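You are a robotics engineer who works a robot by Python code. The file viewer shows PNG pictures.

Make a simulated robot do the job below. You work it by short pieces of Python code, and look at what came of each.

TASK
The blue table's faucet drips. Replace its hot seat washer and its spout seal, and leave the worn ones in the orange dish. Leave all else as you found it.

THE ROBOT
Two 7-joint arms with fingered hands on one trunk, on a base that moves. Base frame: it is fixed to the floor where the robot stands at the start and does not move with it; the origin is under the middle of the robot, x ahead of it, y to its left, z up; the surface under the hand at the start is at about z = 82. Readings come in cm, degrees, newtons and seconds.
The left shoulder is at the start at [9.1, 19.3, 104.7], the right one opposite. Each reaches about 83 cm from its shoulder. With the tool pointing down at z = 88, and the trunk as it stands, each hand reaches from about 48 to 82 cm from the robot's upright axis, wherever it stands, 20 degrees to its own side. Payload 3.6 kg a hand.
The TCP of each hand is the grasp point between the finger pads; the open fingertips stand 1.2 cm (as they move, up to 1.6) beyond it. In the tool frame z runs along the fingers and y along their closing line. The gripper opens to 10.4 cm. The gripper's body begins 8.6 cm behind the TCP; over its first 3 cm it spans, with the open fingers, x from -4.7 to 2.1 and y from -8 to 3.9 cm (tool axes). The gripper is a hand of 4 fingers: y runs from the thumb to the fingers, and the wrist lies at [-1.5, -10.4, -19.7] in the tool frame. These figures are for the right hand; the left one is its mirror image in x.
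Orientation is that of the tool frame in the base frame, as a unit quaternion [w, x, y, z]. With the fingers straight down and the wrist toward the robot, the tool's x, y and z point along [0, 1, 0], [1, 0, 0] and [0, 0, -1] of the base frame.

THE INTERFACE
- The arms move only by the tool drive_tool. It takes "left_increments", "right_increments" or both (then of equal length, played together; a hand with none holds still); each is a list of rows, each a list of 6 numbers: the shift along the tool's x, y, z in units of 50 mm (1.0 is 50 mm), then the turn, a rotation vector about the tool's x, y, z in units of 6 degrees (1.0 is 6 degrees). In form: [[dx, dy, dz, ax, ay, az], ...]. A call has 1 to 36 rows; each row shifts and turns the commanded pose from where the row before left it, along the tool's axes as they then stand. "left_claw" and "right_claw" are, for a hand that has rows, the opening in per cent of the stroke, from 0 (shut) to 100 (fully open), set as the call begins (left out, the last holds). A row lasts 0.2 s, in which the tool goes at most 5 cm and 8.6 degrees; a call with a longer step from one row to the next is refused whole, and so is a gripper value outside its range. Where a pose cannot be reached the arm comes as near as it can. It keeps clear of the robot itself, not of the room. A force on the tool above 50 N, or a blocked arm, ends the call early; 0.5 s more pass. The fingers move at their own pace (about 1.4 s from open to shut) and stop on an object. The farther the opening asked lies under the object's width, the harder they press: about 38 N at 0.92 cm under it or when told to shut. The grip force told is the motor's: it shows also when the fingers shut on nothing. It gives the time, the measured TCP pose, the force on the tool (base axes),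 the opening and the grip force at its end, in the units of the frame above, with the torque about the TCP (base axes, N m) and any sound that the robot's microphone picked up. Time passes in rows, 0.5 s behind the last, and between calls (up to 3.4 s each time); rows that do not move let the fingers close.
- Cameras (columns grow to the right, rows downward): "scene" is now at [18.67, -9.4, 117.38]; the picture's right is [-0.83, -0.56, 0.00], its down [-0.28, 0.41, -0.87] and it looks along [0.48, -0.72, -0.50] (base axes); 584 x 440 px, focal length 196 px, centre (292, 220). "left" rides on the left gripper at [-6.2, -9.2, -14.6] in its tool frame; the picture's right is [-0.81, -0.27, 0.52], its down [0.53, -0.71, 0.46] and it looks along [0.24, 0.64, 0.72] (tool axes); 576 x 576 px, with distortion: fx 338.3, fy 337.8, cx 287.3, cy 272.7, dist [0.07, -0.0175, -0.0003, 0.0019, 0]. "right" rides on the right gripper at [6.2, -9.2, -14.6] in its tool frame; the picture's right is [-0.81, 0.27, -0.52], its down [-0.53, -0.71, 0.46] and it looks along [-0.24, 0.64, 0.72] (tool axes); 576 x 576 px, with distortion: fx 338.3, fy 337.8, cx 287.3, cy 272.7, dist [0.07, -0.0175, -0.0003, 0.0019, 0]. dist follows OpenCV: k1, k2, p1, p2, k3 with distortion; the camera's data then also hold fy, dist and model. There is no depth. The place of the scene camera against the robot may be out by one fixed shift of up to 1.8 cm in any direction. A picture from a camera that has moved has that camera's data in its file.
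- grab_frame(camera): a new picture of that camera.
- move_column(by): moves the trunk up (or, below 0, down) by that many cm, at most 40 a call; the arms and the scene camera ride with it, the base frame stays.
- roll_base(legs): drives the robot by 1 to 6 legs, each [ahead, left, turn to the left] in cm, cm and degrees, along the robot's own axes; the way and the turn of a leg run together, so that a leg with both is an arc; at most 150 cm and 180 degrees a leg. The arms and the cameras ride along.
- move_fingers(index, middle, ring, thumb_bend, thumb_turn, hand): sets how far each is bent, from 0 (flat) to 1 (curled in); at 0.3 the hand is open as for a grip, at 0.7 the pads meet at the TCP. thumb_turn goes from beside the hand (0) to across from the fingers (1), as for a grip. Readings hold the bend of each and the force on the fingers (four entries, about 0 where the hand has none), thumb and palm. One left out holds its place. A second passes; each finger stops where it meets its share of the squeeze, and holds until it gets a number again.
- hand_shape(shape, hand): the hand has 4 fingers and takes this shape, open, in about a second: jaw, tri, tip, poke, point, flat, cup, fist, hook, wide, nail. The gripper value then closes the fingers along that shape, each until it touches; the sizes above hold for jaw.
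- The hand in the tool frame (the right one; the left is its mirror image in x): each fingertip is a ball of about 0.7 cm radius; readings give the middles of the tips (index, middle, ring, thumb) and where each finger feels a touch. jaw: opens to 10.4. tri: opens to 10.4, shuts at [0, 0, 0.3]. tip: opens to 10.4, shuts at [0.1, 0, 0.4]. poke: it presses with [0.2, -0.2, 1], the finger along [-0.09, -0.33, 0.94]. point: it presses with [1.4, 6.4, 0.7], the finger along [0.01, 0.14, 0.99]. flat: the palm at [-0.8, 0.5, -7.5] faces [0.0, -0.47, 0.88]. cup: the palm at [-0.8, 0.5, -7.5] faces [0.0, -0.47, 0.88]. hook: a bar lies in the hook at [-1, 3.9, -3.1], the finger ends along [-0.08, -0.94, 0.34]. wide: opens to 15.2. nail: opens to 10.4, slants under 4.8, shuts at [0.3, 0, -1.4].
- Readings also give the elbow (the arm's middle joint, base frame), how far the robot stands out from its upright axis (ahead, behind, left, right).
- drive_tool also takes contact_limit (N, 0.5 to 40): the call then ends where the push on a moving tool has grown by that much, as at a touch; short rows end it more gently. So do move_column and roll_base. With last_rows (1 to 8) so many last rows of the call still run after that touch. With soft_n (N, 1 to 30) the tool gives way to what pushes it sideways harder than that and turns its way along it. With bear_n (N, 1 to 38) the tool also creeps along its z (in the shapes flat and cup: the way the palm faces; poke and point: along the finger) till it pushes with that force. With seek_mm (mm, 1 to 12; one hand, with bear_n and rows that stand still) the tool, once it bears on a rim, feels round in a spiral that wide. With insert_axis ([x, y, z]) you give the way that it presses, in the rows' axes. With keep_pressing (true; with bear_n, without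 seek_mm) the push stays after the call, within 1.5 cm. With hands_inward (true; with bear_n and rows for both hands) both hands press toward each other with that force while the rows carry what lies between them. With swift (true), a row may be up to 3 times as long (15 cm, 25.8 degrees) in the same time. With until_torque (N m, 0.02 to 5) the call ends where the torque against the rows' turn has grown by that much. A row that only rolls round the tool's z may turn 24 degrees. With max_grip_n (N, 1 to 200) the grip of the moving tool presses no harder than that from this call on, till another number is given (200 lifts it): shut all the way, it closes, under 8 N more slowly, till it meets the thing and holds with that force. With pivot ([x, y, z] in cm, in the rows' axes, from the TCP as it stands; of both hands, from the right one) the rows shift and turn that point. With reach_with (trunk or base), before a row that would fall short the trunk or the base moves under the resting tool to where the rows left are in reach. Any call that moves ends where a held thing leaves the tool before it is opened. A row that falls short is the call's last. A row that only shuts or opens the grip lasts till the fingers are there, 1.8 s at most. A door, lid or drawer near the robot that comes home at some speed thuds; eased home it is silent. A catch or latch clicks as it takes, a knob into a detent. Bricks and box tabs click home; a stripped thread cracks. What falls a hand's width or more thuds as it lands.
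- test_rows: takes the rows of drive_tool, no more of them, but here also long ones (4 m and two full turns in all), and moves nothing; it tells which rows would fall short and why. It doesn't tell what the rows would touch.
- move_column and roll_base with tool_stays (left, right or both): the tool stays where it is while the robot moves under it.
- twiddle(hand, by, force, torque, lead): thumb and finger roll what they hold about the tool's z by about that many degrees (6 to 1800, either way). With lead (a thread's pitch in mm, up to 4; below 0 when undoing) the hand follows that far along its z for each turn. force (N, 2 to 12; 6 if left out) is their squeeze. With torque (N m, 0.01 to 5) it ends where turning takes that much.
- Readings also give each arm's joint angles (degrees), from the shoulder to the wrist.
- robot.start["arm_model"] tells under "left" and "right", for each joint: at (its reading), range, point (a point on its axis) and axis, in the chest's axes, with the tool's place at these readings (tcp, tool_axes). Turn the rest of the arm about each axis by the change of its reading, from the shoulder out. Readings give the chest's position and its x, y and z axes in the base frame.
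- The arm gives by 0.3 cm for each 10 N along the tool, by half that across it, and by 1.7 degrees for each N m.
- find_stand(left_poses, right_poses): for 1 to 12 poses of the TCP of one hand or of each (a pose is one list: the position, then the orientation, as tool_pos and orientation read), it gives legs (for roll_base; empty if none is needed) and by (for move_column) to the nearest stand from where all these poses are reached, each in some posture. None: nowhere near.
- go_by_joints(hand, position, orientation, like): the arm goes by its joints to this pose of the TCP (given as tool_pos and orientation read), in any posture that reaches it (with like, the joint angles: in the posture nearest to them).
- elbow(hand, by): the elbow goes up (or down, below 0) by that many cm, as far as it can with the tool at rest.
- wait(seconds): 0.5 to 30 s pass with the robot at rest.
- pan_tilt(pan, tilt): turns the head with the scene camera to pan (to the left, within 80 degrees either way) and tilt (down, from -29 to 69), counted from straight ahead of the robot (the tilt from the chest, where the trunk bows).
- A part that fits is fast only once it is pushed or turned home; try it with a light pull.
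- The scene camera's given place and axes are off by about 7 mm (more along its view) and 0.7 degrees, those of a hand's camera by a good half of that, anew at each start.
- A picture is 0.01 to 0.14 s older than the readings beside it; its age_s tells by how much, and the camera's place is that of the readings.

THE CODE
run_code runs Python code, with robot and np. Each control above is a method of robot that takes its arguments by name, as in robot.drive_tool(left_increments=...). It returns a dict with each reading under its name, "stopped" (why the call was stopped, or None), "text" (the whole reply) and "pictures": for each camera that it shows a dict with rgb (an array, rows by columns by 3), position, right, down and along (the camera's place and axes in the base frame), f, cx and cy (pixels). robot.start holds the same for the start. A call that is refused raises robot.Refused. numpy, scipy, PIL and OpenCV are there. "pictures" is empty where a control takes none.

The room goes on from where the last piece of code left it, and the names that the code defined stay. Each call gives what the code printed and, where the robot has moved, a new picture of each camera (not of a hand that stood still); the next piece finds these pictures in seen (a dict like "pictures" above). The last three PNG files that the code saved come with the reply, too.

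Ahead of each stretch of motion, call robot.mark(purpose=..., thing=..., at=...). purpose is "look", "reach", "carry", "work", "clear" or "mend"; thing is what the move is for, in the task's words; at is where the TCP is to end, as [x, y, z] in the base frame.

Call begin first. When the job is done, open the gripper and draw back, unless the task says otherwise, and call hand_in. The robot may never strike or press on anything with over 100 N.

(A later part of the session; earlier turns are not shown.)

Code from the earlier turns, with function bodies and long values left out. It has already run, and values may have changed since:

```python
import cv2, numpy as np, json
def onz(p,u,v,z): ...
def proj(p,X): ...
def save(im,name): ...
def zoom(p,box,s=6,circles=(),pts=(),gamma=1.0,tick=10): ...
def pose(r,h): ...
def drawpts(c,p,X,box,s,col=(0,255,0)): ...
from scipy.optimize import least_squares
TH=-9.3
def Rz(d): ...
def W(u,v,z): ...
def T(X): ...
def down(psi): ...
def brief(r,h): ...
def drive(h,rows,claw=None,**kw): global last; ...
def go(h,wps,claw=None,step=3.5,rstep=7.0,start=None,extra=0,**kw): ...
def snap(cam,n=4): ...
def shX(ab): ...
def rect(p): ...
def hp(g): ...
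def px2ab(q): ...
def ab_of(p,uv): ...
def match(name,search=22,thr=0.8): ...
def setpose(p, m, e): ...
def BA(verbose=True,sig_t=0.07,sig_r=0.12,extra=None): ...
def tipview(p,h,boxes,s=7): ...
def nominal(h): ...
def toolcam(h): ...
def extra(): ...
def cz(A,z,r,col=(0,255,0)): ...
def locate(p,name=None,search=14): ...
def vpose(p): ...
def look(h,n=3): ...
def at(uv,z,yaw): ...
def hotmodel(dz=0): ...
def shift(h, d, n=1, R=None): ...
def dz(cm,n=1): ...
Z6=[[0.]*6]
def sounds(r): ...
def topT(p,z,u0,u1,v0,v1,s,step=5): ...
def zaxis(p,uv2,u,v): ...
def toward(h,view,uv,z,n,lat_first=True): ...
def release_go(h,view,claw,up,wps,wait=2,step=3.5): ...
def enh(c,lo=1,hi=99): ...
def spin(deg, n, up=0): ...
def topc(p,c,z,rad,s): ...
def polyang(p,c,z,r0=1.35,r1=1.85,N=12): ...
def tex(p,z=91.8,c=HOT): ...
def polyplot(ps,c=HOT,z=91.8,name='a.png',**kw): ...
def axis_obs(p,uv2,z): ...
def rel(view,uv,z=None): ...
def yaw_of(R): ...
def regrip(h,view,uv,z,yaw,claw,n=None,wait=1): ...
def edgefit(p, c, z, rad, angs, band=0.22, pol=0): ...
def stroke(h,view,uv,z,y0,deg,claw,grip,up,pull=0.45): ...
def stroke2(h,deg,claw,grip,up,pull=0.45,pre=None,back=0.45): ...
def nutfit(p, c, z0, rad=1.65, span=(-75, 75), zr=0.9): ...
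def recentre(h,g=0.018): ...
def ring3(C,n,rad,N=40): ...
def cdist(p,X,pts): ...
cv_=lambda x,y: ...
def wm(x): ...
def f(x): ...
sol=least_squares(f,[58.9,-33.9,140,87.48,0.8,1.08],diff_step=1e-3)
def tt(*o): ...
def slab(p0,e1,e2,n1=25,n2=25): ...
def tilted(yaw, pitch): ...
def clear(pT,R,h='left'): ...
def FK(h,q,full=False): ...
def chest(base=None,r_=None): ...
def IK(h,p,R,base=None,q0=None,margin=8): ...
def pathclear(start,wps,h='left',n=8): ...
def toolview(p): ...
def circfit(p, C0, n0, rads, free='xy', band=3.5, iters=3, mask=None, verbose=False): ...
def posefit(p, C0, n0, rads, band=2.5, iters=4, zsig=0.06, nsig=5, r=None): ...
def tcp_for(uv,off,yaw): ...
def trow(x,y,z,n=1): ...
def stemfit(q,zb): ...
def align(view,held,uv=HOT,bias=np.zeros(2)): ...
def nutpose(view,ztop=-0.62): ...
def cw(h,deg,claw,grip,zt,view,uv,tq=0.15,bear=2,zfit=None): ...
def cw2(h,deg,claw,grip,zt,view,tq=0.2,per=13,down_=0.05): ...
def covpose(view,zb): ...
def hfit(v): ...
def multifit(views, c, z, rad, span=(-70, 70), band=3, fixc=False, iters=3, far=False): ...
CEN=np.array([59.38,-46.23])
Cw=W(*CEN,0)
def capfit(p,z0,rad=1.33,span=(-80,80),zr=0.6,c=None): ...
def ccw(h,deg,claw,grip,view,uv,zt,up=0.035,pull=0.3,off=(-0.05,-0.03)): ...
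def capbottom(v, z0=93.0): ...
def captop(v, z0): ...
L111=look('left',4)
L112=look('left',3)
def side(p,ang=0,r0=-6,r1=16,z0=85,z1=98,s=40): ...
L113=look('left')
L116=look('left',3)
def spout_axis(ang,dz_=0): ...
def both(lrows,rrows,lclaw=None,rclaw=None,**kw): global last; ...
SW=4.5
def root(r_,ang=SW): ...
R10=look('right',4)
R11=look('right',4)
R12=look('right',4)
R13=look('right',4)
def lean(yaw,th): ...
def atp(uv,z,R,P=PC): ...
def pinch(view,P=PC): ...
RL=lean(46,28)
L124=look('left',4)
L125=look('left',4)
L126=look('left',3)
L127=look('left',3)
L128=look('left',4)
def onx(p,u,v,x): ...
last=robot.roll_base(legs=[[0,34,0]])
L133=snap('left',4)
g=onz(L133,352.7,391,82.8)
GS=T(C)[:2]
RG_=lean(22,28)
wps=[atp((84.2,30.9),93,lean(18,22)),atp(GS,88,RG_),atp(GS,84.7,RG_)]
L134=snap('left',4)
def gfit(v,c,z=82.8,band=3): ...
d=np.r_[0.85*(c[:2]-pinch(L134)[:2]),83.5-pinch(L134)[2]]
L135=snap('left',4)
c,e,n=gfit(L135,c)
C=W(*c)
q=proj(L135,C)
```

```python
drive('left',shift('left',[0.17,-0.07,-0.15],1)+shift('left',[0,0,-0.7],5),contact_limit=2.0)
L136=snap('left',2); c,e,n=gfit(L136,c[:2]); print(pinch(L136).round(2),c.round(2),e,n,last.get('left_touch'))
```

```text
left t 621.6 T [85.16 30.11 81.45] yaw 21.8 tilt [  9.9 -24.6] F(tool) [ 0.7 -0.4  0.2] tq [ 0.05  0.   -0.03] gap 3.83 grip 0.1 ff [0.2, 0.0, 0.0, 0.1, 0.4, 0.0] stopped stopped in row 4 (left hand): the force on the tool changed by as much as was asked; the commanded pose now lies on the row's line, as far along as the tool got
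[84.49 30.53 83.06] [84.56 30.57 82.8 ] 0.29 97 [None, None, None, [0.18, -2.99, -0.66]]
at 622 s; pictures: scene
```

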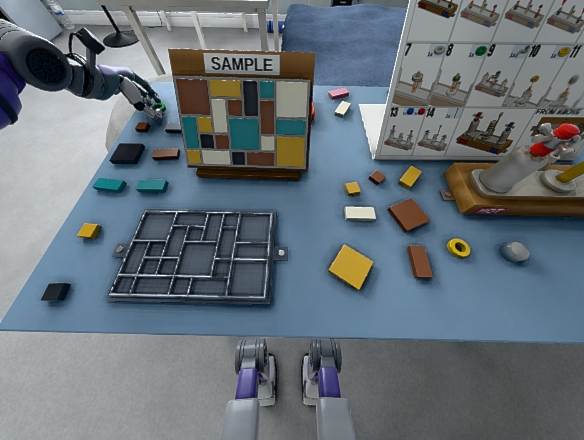

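```python
drive('left',shift('left',[0,0,-0.06],1)+Z6*4,claw=0,max_grip_n=5)
print(last.get('left_touch'),last['left_fingertips'])
L137=snap('left',2)
robot.mark(purpose="carry",thing="new spout seal",at=[float(x) for x in atp(CEN,88.3,RL)[0]])
drive('left',shift('left',[0,0,0.6],2)+shift('left',[0,0,1.6],2))
L138=snap('left',4); print(last.get('left_touch'),last['left_fingertips'])
save(np.hstack([zoom(toolview(x),(220,270,340,400),5,gamma=0.7) for x in (L128,L137,L138)]),'a.png')
```

```text
left t 623.1 T [85.16 30.11 81.47] yaw 21.8 tilt [  9.9 -24.6] F(tool) [-0.6  0.  -1.2] tq [-0.02 -0.02  0.01] gap 2.41 grip 3.3 ff [5.2, 0.0, 0.0, 0.0, 5.3, 0.0] stopped None
[[0.08, 1.39, -1.21], None, None, [-0.09, -1.56, -1.08]] [[-0.17, 1.94, -1.31], [0.88, -0.41, -5.23], [2.52, -0.69, -6.09], [-0.19, -2.19, -1.51]]
left t 624.3 T [85.24 30.06 83.65] yaw 21.8 tilt [  9.9 -24.6] F(tool) [-0.1 -0.2 -0.5] tq [ 0.01 -0.02  0.02] gap 2.33 grip 2.7 ff [3.8, 0.1, 0.0, 0.0, 3.6, 0.1] stopped None
[[-0.19, 1.46, -1.2], None, None, [-0.3, -1.47, -1.17]] [[-0.33, 1.83, -1.29], [0.93, -0.39, -5.4], [2.54, -0.58, -6.19], [-0.31, -2.1, -1.34]]
at 624 s; pictures: scene, left, a.png
```

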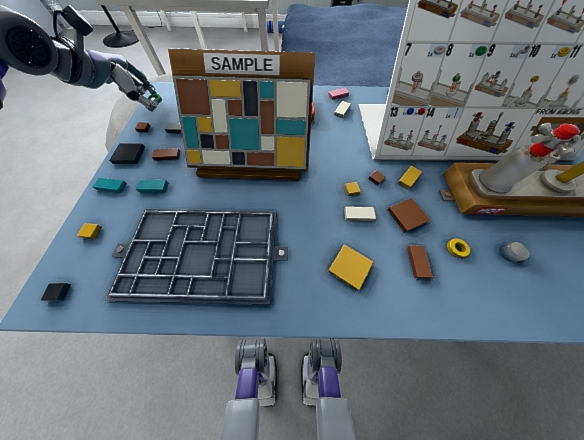

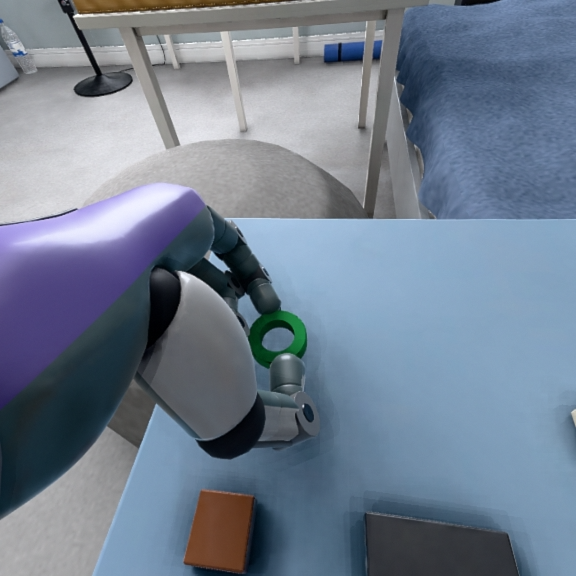

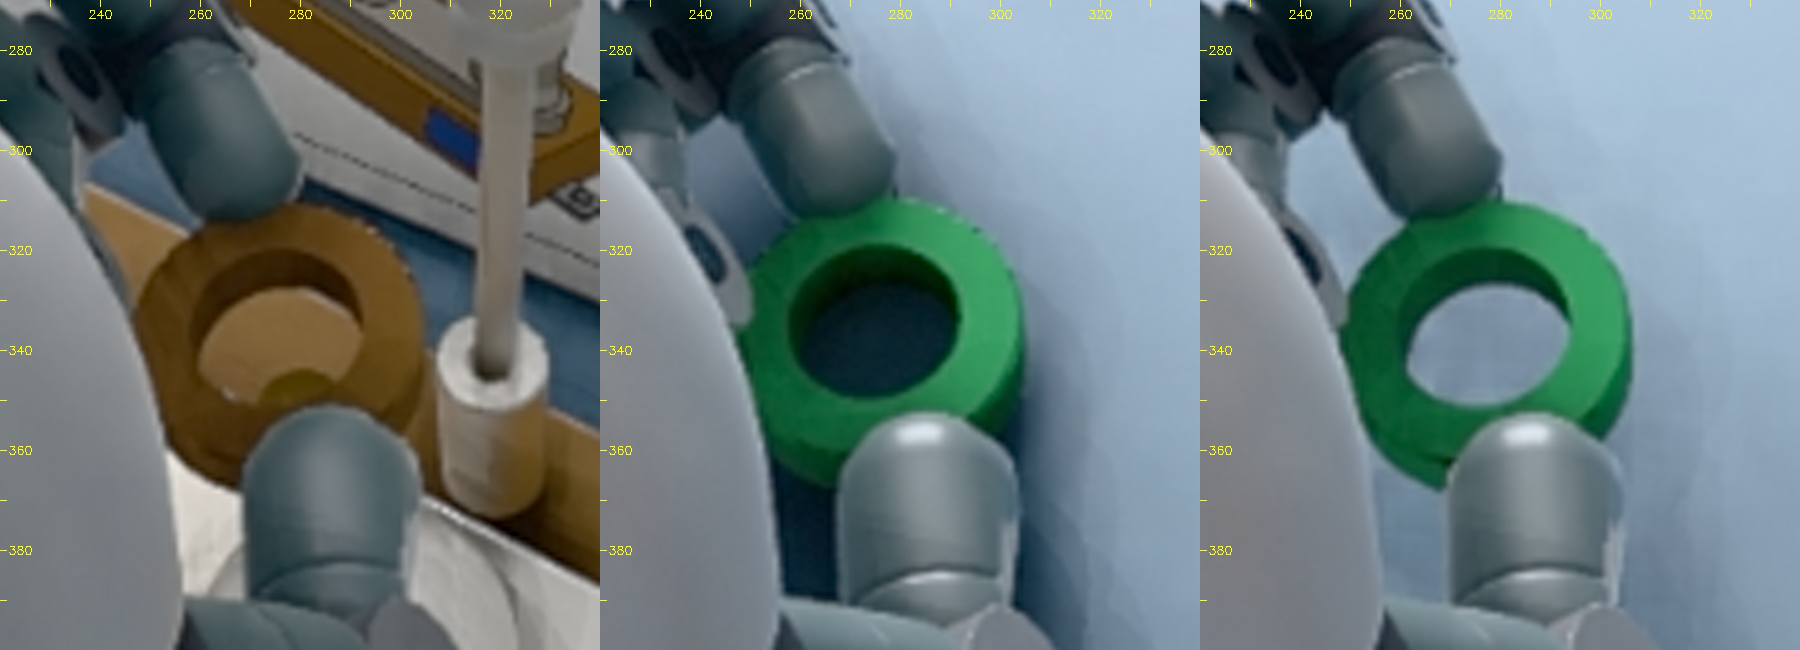

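```python
wps=[atp((84,30.5),90,RG_),atp((79,29),102,lean(26,28))]
print(pathclear(pose(last,'left'),wps),pathclear(wps[-1],[atp((62,-9.5),102,lean(26,28))],n=20))
go('left',wps,step=3.0)
print(last.get('left_touch'))
last=robot.roll_base(legs=[[-17.0,-38.0,0]]); brief(last,'left'); brief(last,'right'); sounds(last); print(last['robot x, y, heading'],T(np.r_[last['robot x, y, heading'][:2],0]),last.get('left_touch'))
L139=look('left',3); R18=snap('right',3)
```

```text
{'sample': 7.3, 'sheet': 43.4} {'sample': 4.3, 'sheet': 16.3}
left t 626.3 T [ 79.28  28.78 100.57] yaw 25.8 tilt [ 11.8 -24.3] F(tool) [ 0.1  0.3 -0.3] tq [-0.01 -0.   -0.  ] gap 2.33 grip 2.8 ff [3.7, 0.1, 0.0, 0.0, 3.7, 0.0] stopped None
[[-0.08, 1.4, -1.15], None, None, [-0.32, -1.54, -1.2]]
left t 630.3 T [ 62.98  -9.69 100.51] yaw 26.2 tilt [ 12.  -24.3] F(tool) [-0.9  0.1 -0.3] tq [-0.01  0.03 -0.03] gap 2.33 grip 2.2 ff [3.8, 0.0, 0.0, 0.0, 3.6, 0.0] stopped None
right t 630.3 T [ 37.88 -70.97 104.01] yaw 77.6 tilt [0.  0.1] F(tool) [-0.7 -0.2  2.5] tq [ 0.02 -0.03  0.02] gap 1.25 grip 20.3 ff [10.3, 8.1, 0.0, 0.0, 18.1, 0.0] stopped None
[-6.52, -39.23, -9.1] [ -0.09458137 -39.76800667   0.        ] [[-0.1, 1.45, -1.2], None, None, [-0.31, -1.49, -1.22]]
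Lv173 n 27 med 0.12 e [0.13 0.07 0.03 0.01 0.07 0.02] vis T [ 63.02  -9.6  100.41] yaw 26.1 tilt [ 11.7 -24.3]
at 630 s; pictures: scene, right, left
```

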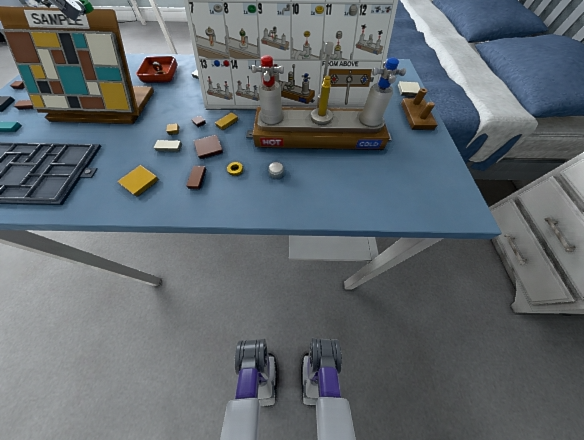

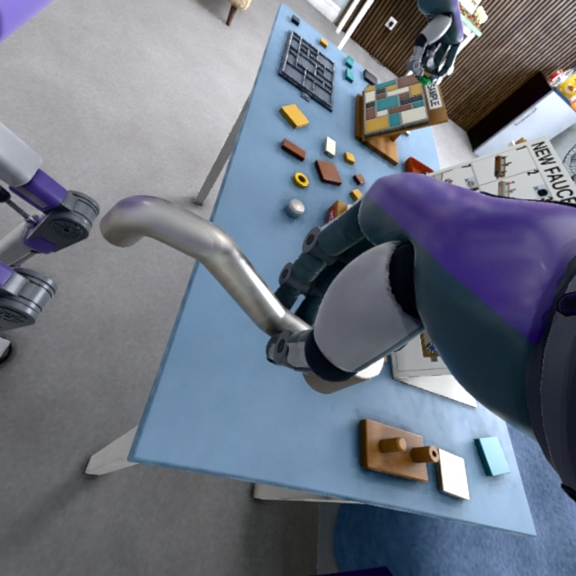

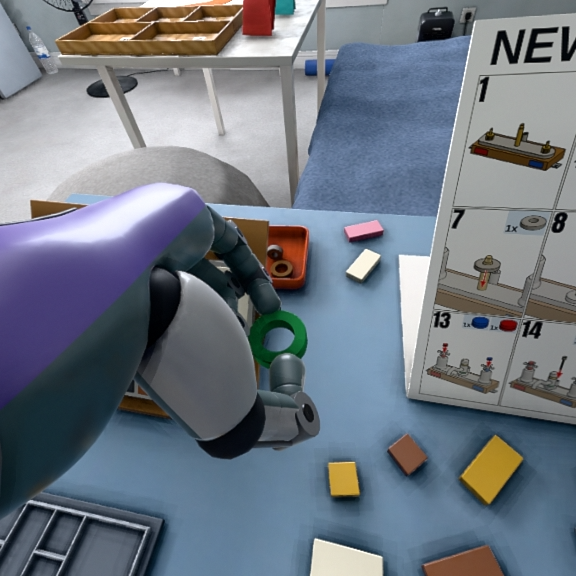

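```python
wps=[atp((58.5,-35),101.2,lean(42,28)),atp((59.2,-45.3),99.5,RL),atp(CEN,97.8,RL),atp(CEN,95.5,RL)]
go('left',wps,start=vpose(L139),step=3.2)
L140=look('left',4); print(pinch(L140).round(2),last.get('left_touch'))
UP=np.array([-np.sin(np.radians(28)),0,-np.cos(np.radians(28))])
def sealfit(v,top0=None):
    tv=toolview(v); C0=np.array([-0.22,-0.05,-1.38]) if top0 is None else top0
    C,n,e=posefit(tv,C0,UP,[(1.43,0,[(-75,20),(190,225)]),(0.84,0,[(130,410)]),(0.84,-0.8,[(200,340)])],band=3,zsig=0.03,nsig=8)
    p,R=vpose(v); return C,n,e,T(p+R@C).round(2),(Rz(-TH)@R@n).round(3)
ims=[]
for x in (L128,L140):
    C,n,e,Cw_,nw=sealfit(x); print(C,n,e,Cw_,nw)
    tv=toolview(x); im=zoom(tv,(230,290,330,380),8,gamma=0.7)
    for rad,off in ((1.43,0),(0.84,0),(0.84,-0.8)): drawpts(im,tv,ring3(C+off*n,n,rad),(230,290),8,(255,255,0))
    ims.append(im)
save(np.hstack(ims),'a.png')
```

```text
left t 634.2 T [ 59.84 -46.35  94.16] yaw 45.9 tilt [ 19.3 -18.7] F(tool) [-0.6  0.3  1. ] tq [-0.02  0.   -0.01] gap 2.45 grip 3.3 ff [2.7, 0.0, 0.0, 0.0, 2.5, 0.0] stopped None
Lv174 n 78 med 0.08 e [ 0.06  0.02  0.04 -0.06 -0.01 -0.04] vis T [ 59.86 -46.45  94.21] yaw 45.9 tilt [ 19.2 -18.7]
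[ 59.48 -46.14  95.6 ] [[-0.1, 1.28, -1.32], None, None, [-0.24, -1.44, -1.13]]
[-0.167 -0.083 -1.377] [-0.465 -0.061 -0.883] 0.25 [ 59.35 -46.15  95.77] [-0.041 -0.041  0.998]
[-0.229 -0.128 -1.382] [-0.437 -0.083 -0.896] 0.28 [ 59.45 -46.23  95.54] [-0.08  -0.036  0.996]
at 634 s; pictures: scene, left, a.png
```

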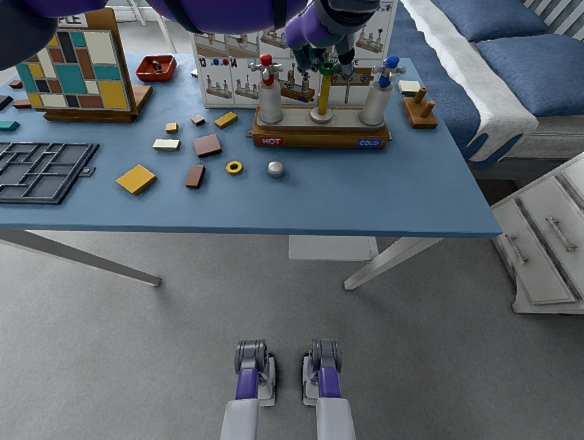

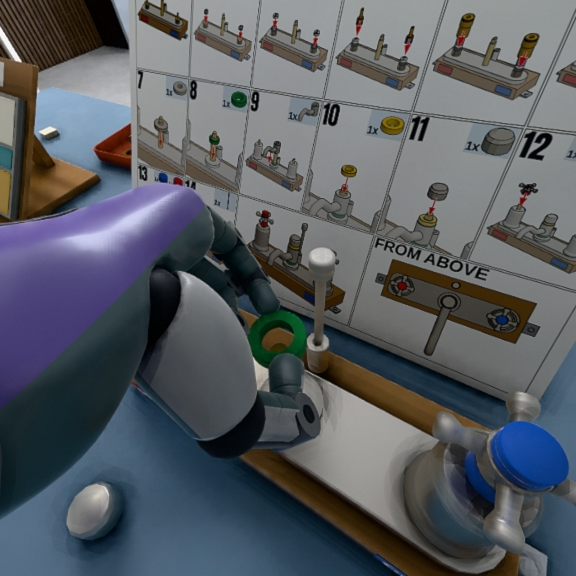

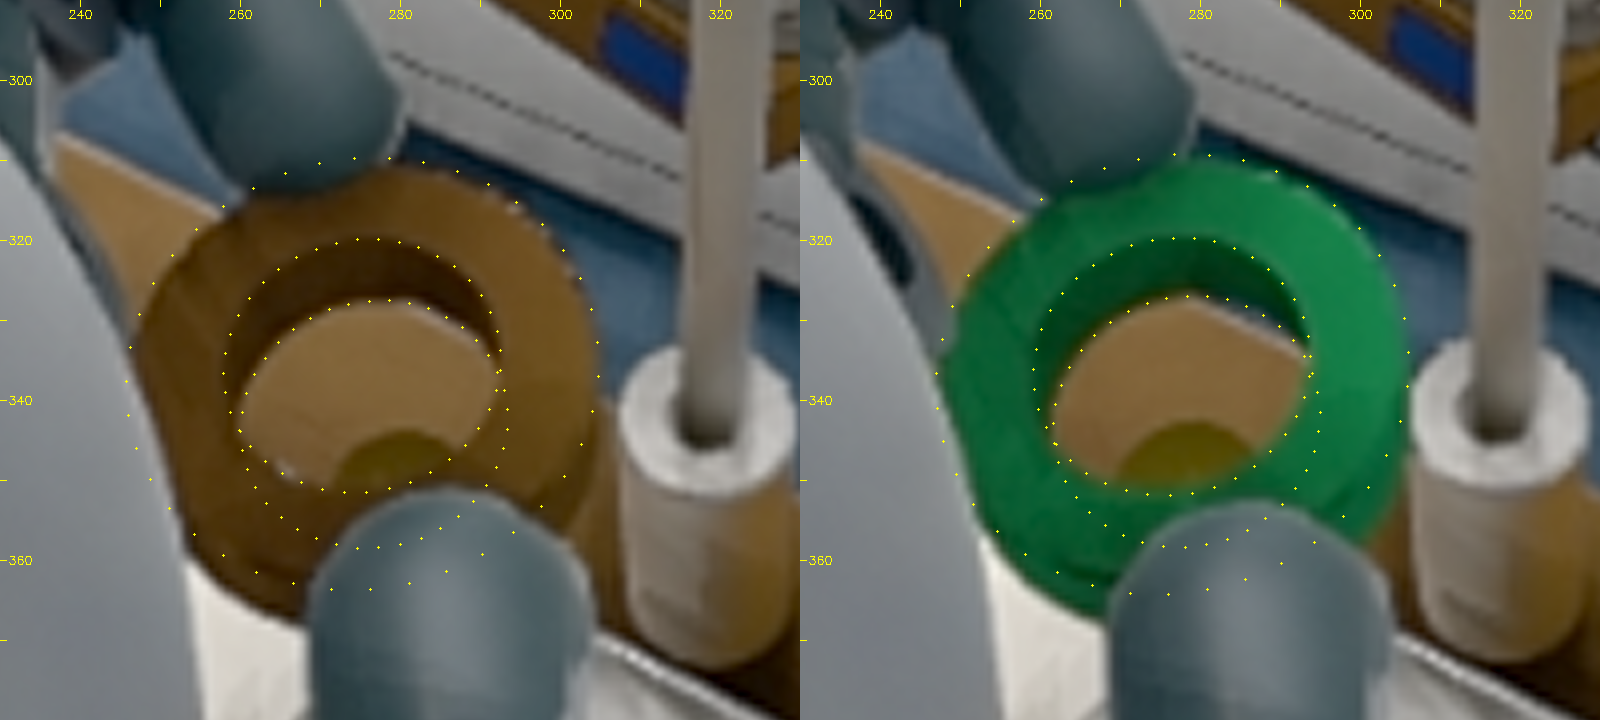

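```python
R=vpose(L140)[1]
drive('left',shift('left',[-0.06,0,-0.5],1,R)+shift('left',[0,0,-1.25],3,R),claw=0,max_grip_n=5,contact_limit=2.5)
L141=look('left',4); C,n,e,cw_,nw=sealfit(L141); print(pinch(L141).round(2),C,n,e,cw_,nw,last.get('left_touch'))
im=zoom(L141,(230,290,330,380),8,gamma=0.7,circles=[cz(Cw,94.05,0.5),cz(Cw,92.8,0.73)]); save(im,'a.png')
```

```text
left t 635.4 T [ 59.82 -46.5   92.56] yaw 45.9 tilt [ 19.3 -18.7] F(tool) [-0.6 -0.1  0.2] tq [ 0.01 -0.02 -0.02] gap 2.29 grip 4.1 ff [4.3, 0.0, 0.1, 0.0, 3.9, 0.0] stopped None
Lv175 n 71 med 0.08 e [ 0.07 -0.02 -0.08  0.05 -0.01 -0.  ] vis T [ 59.78 -46.55  92.53] yaw 45.9 tilt [ 19.2 -18.7]
[ 59.39 -46.25  93.91] [ 0.072  0.292 -0.534] [-0.458 -0.266 -0.848] 0.44 [ 59.75 -46.13  92.97] [-0.179 -0.196  0.964] [[-0.11, 1.27, -0.94], None, None, [-0.21, -1.5, -1.05]]
at 635 s; pictures: scene, left, a.png
```

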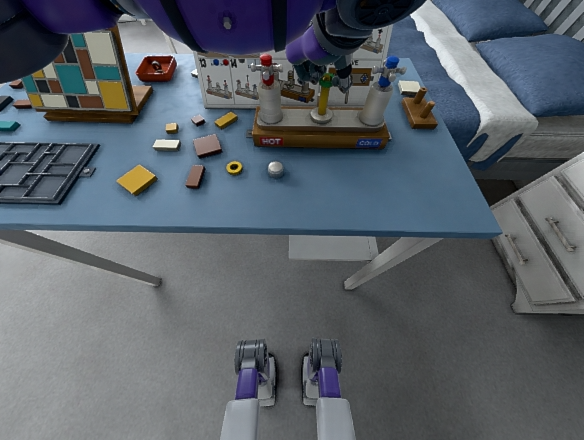

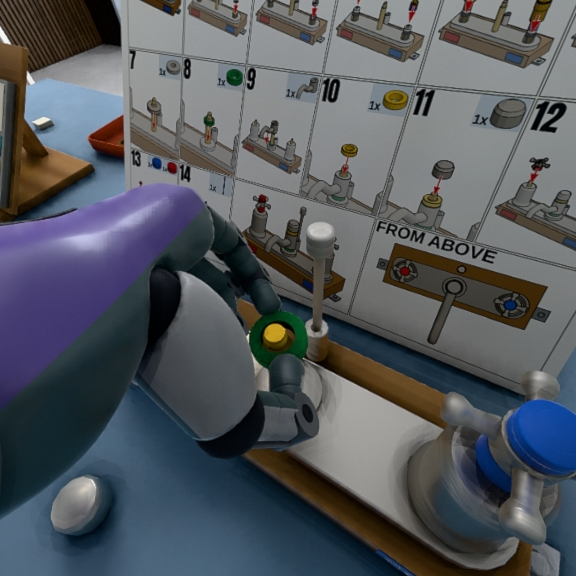

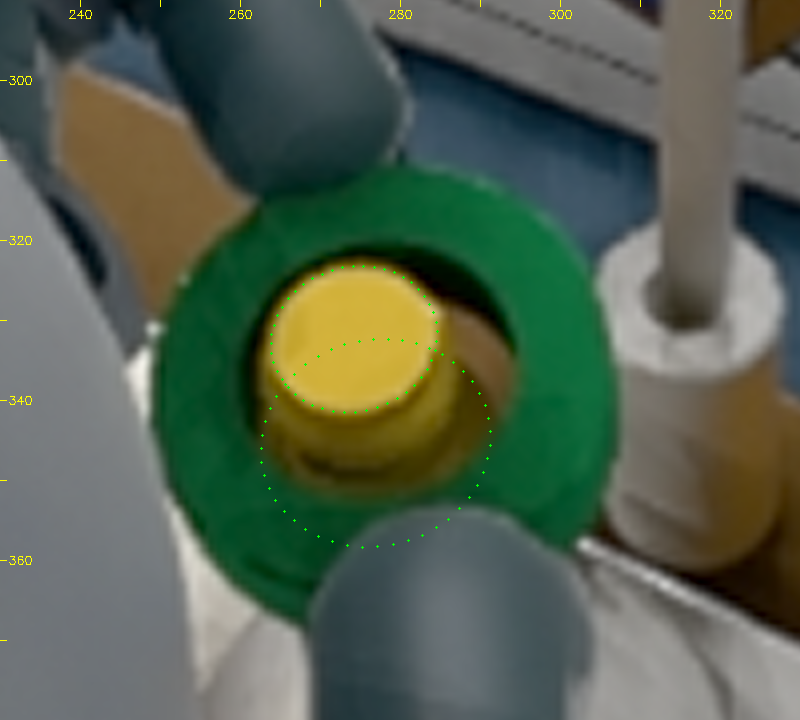

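```python
def sealc(v):
    z=pinch(v)[2]-0.06
    C,e,n=circfit(v,W(*pinch(v)[:2],z),[0,0,1],[(1.43,0,[(-75,20),(190,225)]),(0.84,0,[(-40,100)])],band=3); return T(C).round(2),e,n
for x in (L125,L126,L127,L140,L141): print(pinch(x).round(2),sealc(x))
```

```text
[ 59.42 -46.18  89.46] (array([ 59.3 , -46.27,  89.4 ]), 0.33, 47)
[ 59.42 -46.29  90.66] (array([ 59.34, -46.31,  90.6 ]), 0.52, 46)
[ 59.39 -46.2   92.23] (array([ 59.31, -46.25,  92.17]), 0.34, 45)
[ 59.48 -46.14  95.6 ] (array([ 59.47, -46.24,  95.54]), 0.35, 52)
[ 59.39 -46.25  93.91] (array([ 59.31, -46.43,  93.85]), 0.46, 52)
at 635 s; pictures: none, as the robot has not moved
```

```python
R=vpose(L141)[1]
drive('left',shift('left',[0.0,0.11,-0.05],1,R)+shift('left',[0,0,-0.6],3,R)+shift('left',[0,0,-1.5],3,R),contact_limit=3); sounds(last)
L142=look('left',4); print(pinch(L142).round(2),sealc(L142),last.get('left_touch'))
im=zoom(L142,(220,270,340,390),7,gamma=0.7,circles=[cz(Cw,94.05,0.5),cz(Cw,92.8,0.73)]); save(im,'a.png')
```

```text
left t 637.2 T [ 59.65 -46.43  90.28] yaw 45.9 tilt [ 19.3 -18.7] F(tool) [-0.6 -0.8  0.3] tq [-0.01 -0.04  0.03] gap 2.3 grip 5.3 ff [4.6, 0.0, 0.0, 0.0, 5.1, 0.0] stopped None
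Lv176 n 65 med 0.08 e [ 0.05 -0.04 -0.01 -0.14  0.11 -0.14] vis T [ 59.76 -46.46  90.29] yaw 45.9 tilt [ 19.2 -18.7]
[ 59.38 -46.16  91.68] (array([ 59.26, -46.3 ,  91.62]), 0.62, 53) [[-0.02, 1.31, -0.97], None, None, [-0.17, -1.5, -0.93]]
at 637 s; pictures: scene, left, a.png
```

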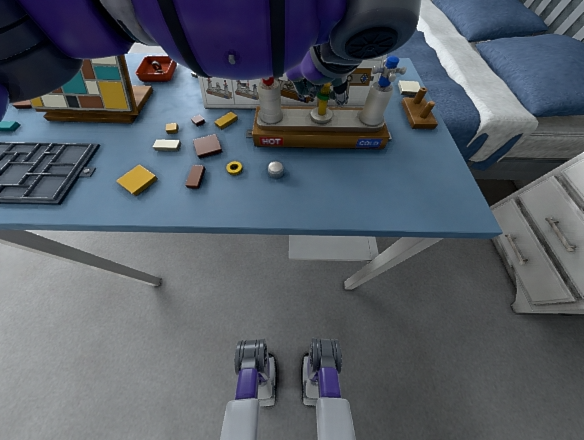

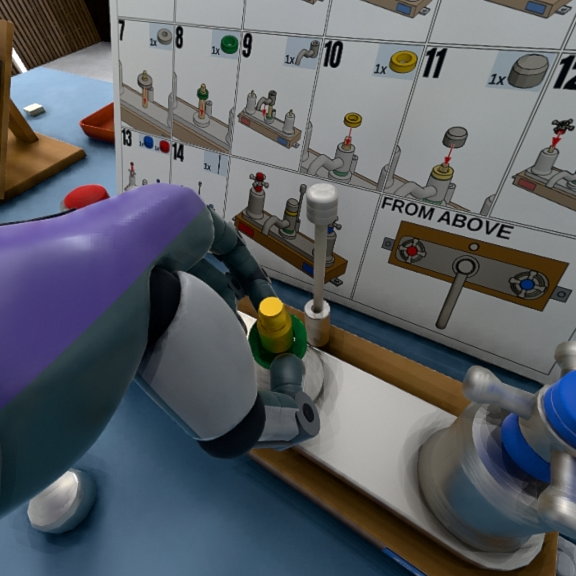

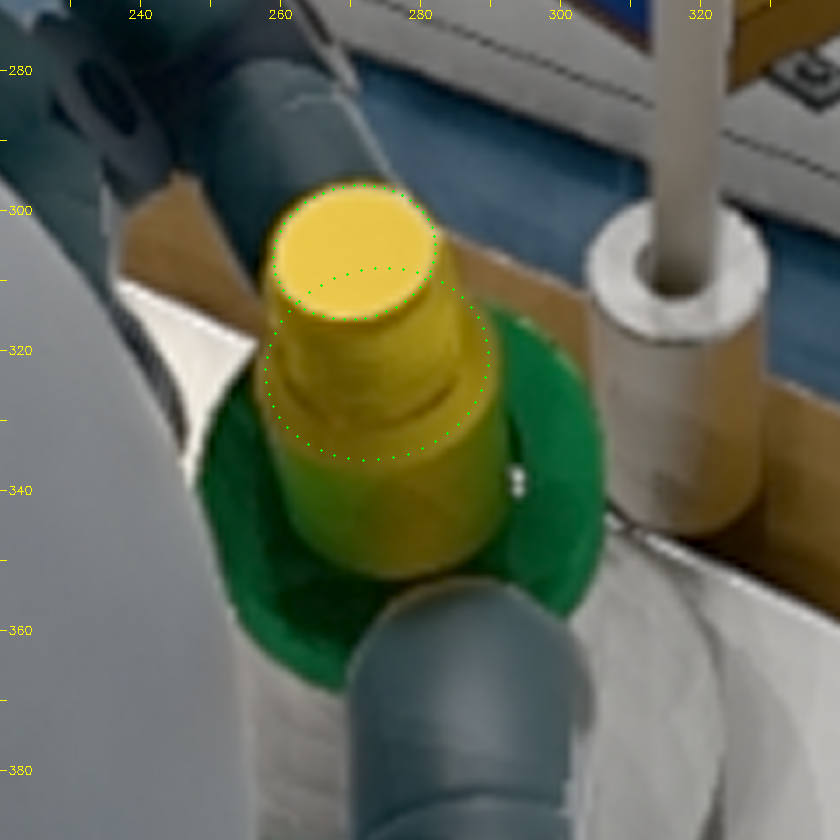

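```python
R=vpose(L142)[1]
drive('left',shift('left',[0,0,-2.8],6,R)+shift('left',[0,0,-0.8],4,R),contact_limit=3.5); sounds(last)
L143=look('left',4); print(pinch(L143).round(2),sealc(L143),last.get('left_touch'))
save(np.hstack([zoom(x,(220,270,340,390),6,gamma=0.7,circles=[cz(Cw,88.2,1.43)]) for x in (L124,L143)]),'a.png')
```

```text
left t 638.5 T [ 59.72 -46.35  89.24] yaw 45.9 tilt [ 19.3 -18.7] F(tool) [ 0.4 -0.4 -0.1] tq [-0.01 -0.   -0.03] gap 2.32 grip 4.7 ff [5.3, 0.0, 0.1, 0.0, 5.7, 0.0] stopped stopped in row 4 (left hand): the force on the tool changed by as much as was asked; the commanded pose now lies on the row's line, as far along as the tool got
Lv177 n 66 med 0.08 e [ 0.1   0.07  0.02 -0.05 -0.01 -0.01] vis T [ 59.76 -46.5   89.3 ] yaw 45.9 tilt [ 19.2 -18.7]
[ 59.38 -46.19  90.68] (array([ 59.28, -46.27,  90.62]), 0.44, 50) [[-0.05, 1.3, -1.09], None, None, [-0.23, -1.5, -0.99]]
at 639 s; pictures: scene, left, a.png
```

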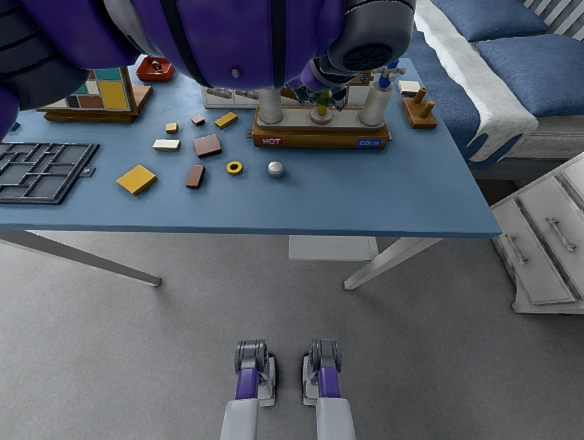

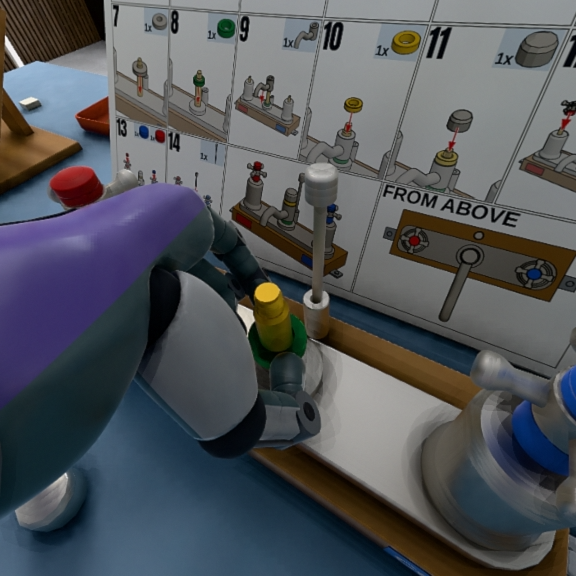

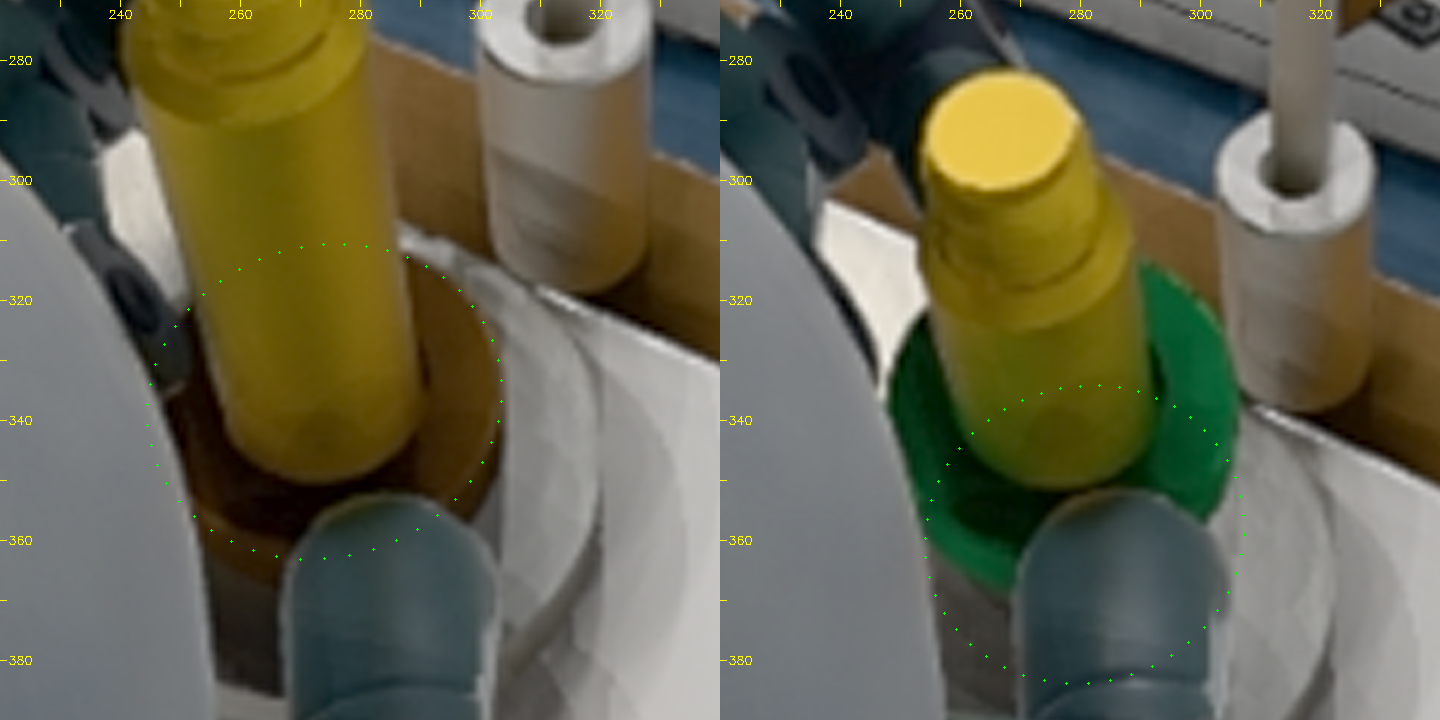

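```python
R=vpose(L143)[1]
drive('left',shift('left',[0.02,0.02,-2.35],7,R),contact_limit=6); sounds(last)
L144=look('left',4); print(pinch(L144).round(2),sealc(L144),last.get('left_touch'))
save(np.hstack([zoom(x,(220,270,340,390),6,gamma=0.7,circles=[cz(Cw,88.2,1.43)]) for x in (L124,L144)]),'a.png')
```

```text
left t 640.2 T [ 59.68 -46.44  86.98] yaw 45.7 tilt [ 19.3 -18.8] F(tool) [-2.  -0.9 -0.9] tq [ 0.02 -0.   -0.01] gap 2.29 grip 4.6 ff [5.1, 0.0, 0.1, 0.0, 7.0, 0.0] stopped None
Lv178 n 52 med 0.08 e [ 0.16 -0.02 -0.03 -0.02 -0.06  0.03] vis T [ 59.72 -46.45  87.06] yaw 45.9 tilt [ 19.2 -18.7]
[ 59.33 -46.15  88.45] (array([ 59.25, -46.25,  88.39]), 0.4, 50) [[-0.05, 1.31, -1.06], None, None, [-0.2, -1.51, -1.0]]
at 640 s; pictures: scene, left, a.png
```

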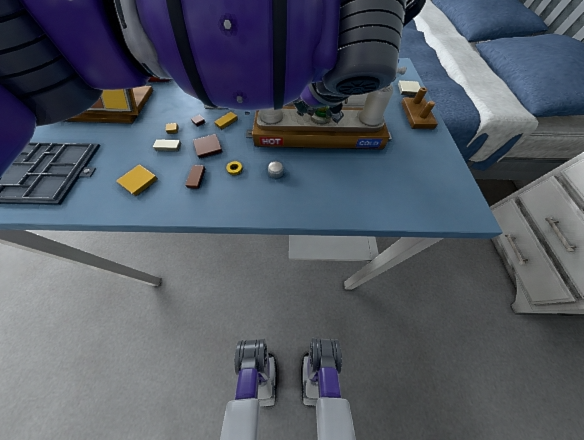

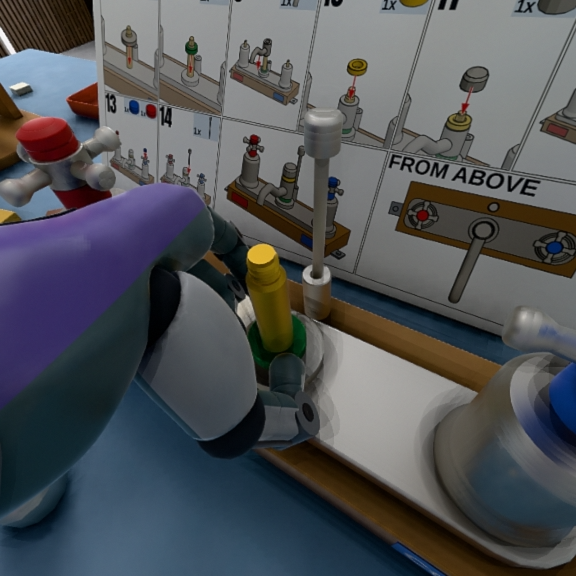

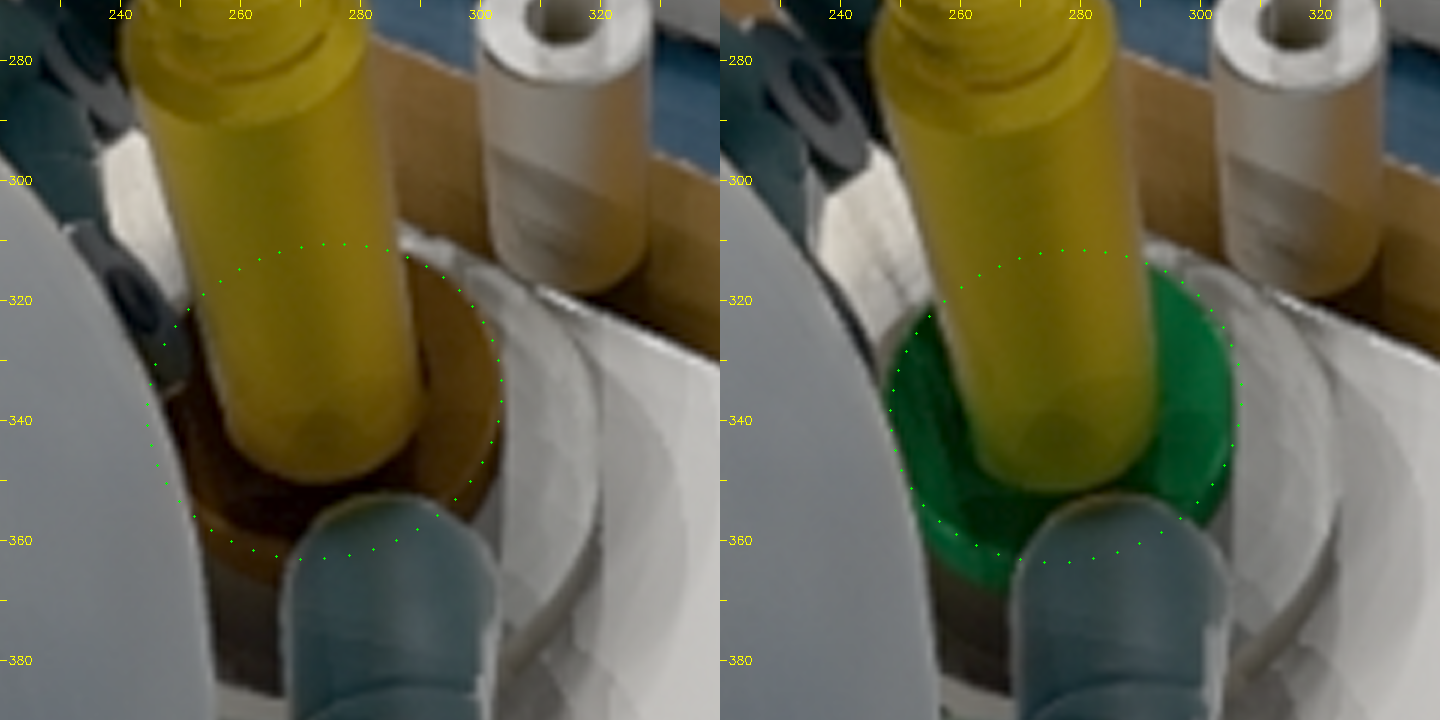

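```python
robot.mark(purpose="clear",thing="new spout seal",at=[float(x) for x in atp((49.5,-28),96,lean(40,28))[0]])
R=vpose(L144)[1]
drive('left',Z6*2+shift('left',[0.03,-0.03,0.8],1,R)+shift('left',[0,0,5.0],3,R),claw=38); sounds(last)
L145=look('left',3)
save(zoom(L145,(220,290,350,430),6,gamma=0.7,circles=[cz(Cw,88.2,1.43)]),'a.png')
go('left',[atp((59.2,-46),99.3,RL),atp((54,-38),100,lean(43,28)),atp((49.3,-27.5),96,lean(40,28))],start=vpose(L145))
S=snap('scene',4); save(zoom(S,(280,50,370,140),8),'b.png')
```

```text
left t 642.7 T [ 59.9  -46.51  92.54] yaw 46.0 tilt [ 19.3 -18.6] F(tool) [ 0.4 -0.  -0.9] tq [-0.01  0.02  0.01] gap 4.23 grip 0.1 ff [0.0, 0.1, 0.0, 0.0, 0.0, 0.0] stopped None
Lv179 n 71 med 0.08 e [-0.02  0.05  0.08 -0.08  0.01  0.08] vis T [ 59.9  -46.48  92.61] yaw 45.9 tilt [ 19.1 -18.7]
left t 645.0 T [ 49.43 -27.78  94.6 ] yaw 40.1 tilt [ 17.6 -20.6] F(tool) [-0.   0.8 -0.3] tq [ 0.01 -0.01  0.04] gap 4.23 grip 0.0 ff [0.1, 0.0, 0.0, 0.0, 0.0, 0.0] stopped None
at 645 s; pictures: scene, left, a.png, b.png
```

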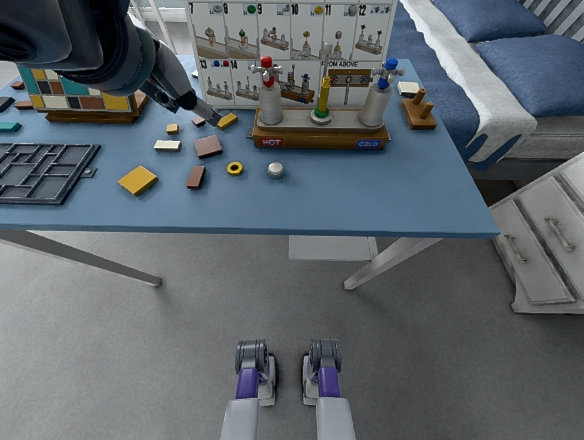

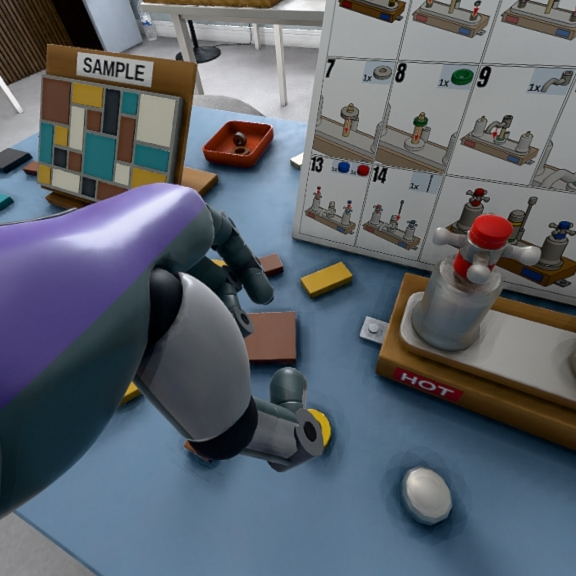

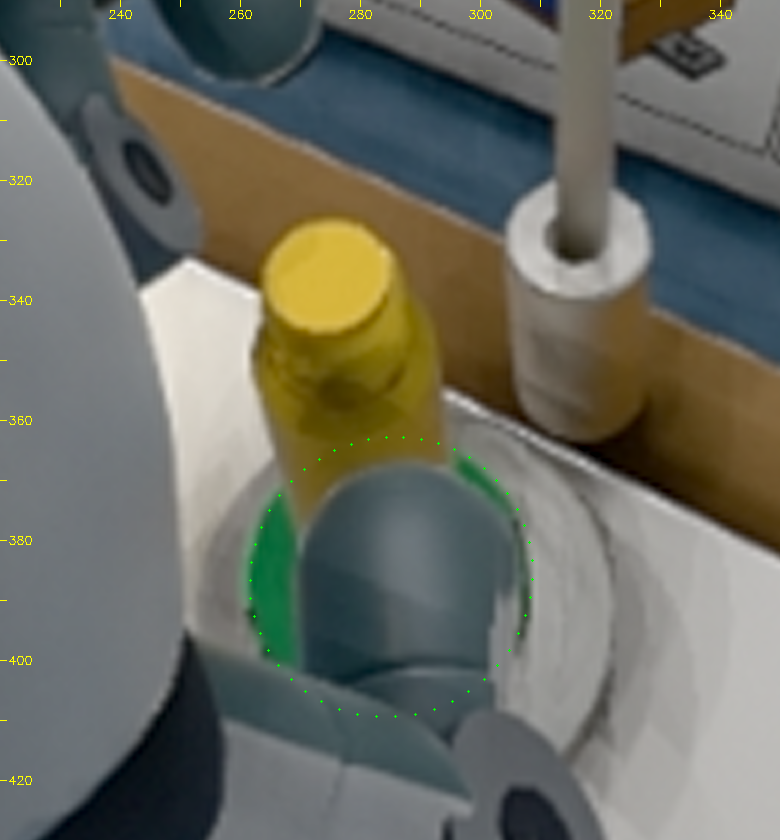

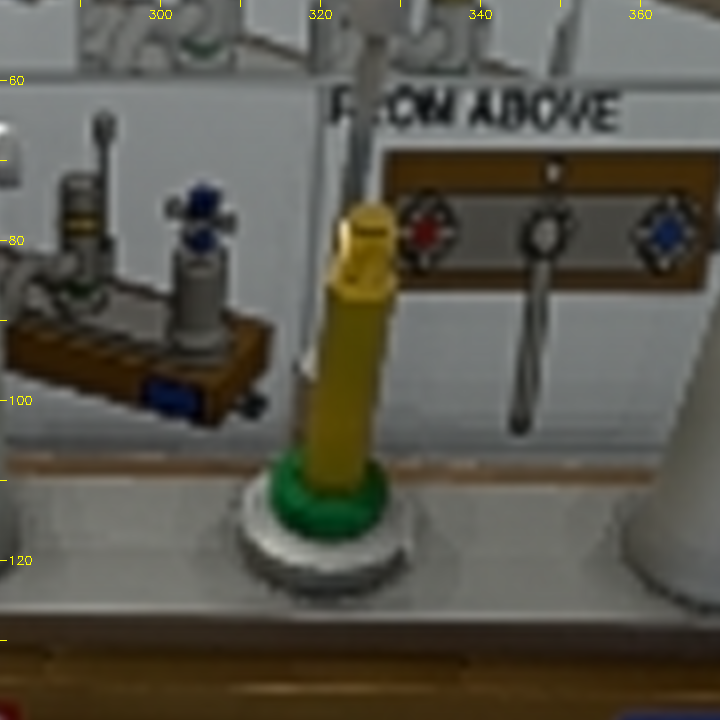

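```python
from matplotlib.path import Path as MPath
HANDPOLY=MPath([(262,340),(283,324),(309,322),(318,288),(345,255),(390,237),(576,237),(576,430),(430,333),(387,358),(357,377),(335,386),(313,381),(298,375),(264,365)])
NODES=np.array([(1.6,1.67),(4.4,2.3),(9.0,5.6),(12.3,5.5),(13.6,3.2)])  # r, height over the hub's foot
def sp_points(p,O,Rm,nodes=None,rad=0.82,hub=True,rh=1.6,H=4.0):
    nodes=NODES if nodes is None else nodes; cam=(p['position']-O)@Rm; P=[];Nn=[];K=[]
    for i in range(len(nodes)-1):
        a=np.array([nodes[i][0],0,nodes[i][1]]); b=np.array([nodes[i+1][0],0,nodes[i+1][1]]); t=(b-a)/np.linalg.norm(b-a)
        for s in np.linspace(0.2,0.8,8 if i!=1 else 12):
            c=a+s*(b-a); w=c-cam; n=np.cross(t,w); n/=np.linalg.norm(n)
            for sg in (1,-1): P.append(c+sg*rad*n); Nn.append(sg*n); K.append(i)
    if hub:
        w=-cam[:2]/np.linalg.norm(cam[:2]); n=np.array([-w[1],w[0],0.])
        for z in np.linspace(0.3,H-0.3,12):
            for sg in (1,-1): P.append(sg*rh*n+[0,0,z]); Nn.append(sg*n); K.append(10)
        for a in np.radians(np.arange(0,360,8)):
            d=np.array([np.cos(a),np.sin(a),0.])
            if d[:2]@w<-0.1: P.append(rh*d); Nn.append(d); K.append(11)
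            P.append((rh-0.05)*d+[0,0,H]); Nn.append(d); K.append(12)
    return np.array(P),np.array(Nn),np.array(K)
def edges(p,X,Nw,band,g=None):
    g=cv2.GaussianBlur(np.log(p['rgb'].astype(np.float32)+10),(0,0),0.7) if g is None else g
    q=proj(p,X); nn=proj(p,X+0.05*Nw)-q; nn/=np.linalg.norm(nn,axis=1)[:,None]+1e-9; s=np.arange(-band,band+.01,0.1); Q=q.copy(); ok=np.zeros(len(q),bool); st=np.zeros(len(q))
    for i in range(len(q)):
        if not (band+2<q[i,0]<g.shape[1]-band-2 and band+2<q[i,1]<g.shape[0]-band-2): continue
        uv=(q[i]+s[:,None]*nn[i]).astype(np.float32); pr=cv2.remap(g,uv[None,:,0],uv[None,:,1],cv2.INTER_CUBIC)[0]
        gr=np.gradient(pr,axis=0); d=np.linalg.norm(gr,axis=1)+2*np.abs(gr[:,2]-gr[:,0]); k=d.argmax()
        if 0<k<len(s)-1: Q[i]=uv[k]; ok[i]=True; st[i]=d[k]
    return Q,nn,ok,st
def spframe(ang): return W(*CEN,88.2),Rz(TH+180+ang)
# shape from views where the spout stood on its post
O0,Rm0=spframe(SW); x=np.r_[NODES.ravel(),0.82,SW]; VV=[R10,R11,R12,L112,L113,L116,L111]
for it,band in enumerate((7,5,3,2)):
    obs=[]; O0,Rm0=spframe(x[11])
    for v in VV:
        P,Nn,K=sp_points(v,O0,Rm0,x[:10].reshape(-1,2),x[10],hub=False); Q,nn,ok,st=edges(v,O0+P@Rm0.T,Nn@Rm0.T,band); ok&=(K>0)|(v['cam']=='left'); obs.append((v,Q,nn,ok))
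    def f(y):
        O,Rm=spframe(y[11]); out=[(y[:10]-NODES.ravel())*1.0]
        for v,Q,nn,ok in obs:
            P,Nn,K=sp_points(v,O,Rm,y[:10].reshape(-1,2),y[10],hub=False); out.append(((proj(v,O+P@Rm.T)-Q)*nn).sum(1)[ok])
        return np.concatenate(out)
    sol=least_squares(f,x,loss='cauchy',f_scale=0.6); x=sol.x
print(x.round(2),np.median(np.abs(sol.fun)))
NODES=x[:10].reshape(-1,2); RT=x[10]; SW1=x[11]
def spdraw(v,O,Rm,box,s):
    im=zoom(v,box,s,gamma=0.9); P,Nn,K=sp_points(v,O,Rm,rad=RT); drawpts(im,v,O+P@Rm.T,box,s); return im
save(np.hstack([spdraw(v,*spframe(SW1),(90,160,400,420),3) for v in (R12,R13)]),'a.png')
```

```text
Traceback (most recent call last):
  File "code199", line 1, in <module>
    from matplotlib.path import Path as MPath
ModuleNotFoundError: No module named 'matplotlib'
at 645 s; pictures: none, as the robot has not moved
```

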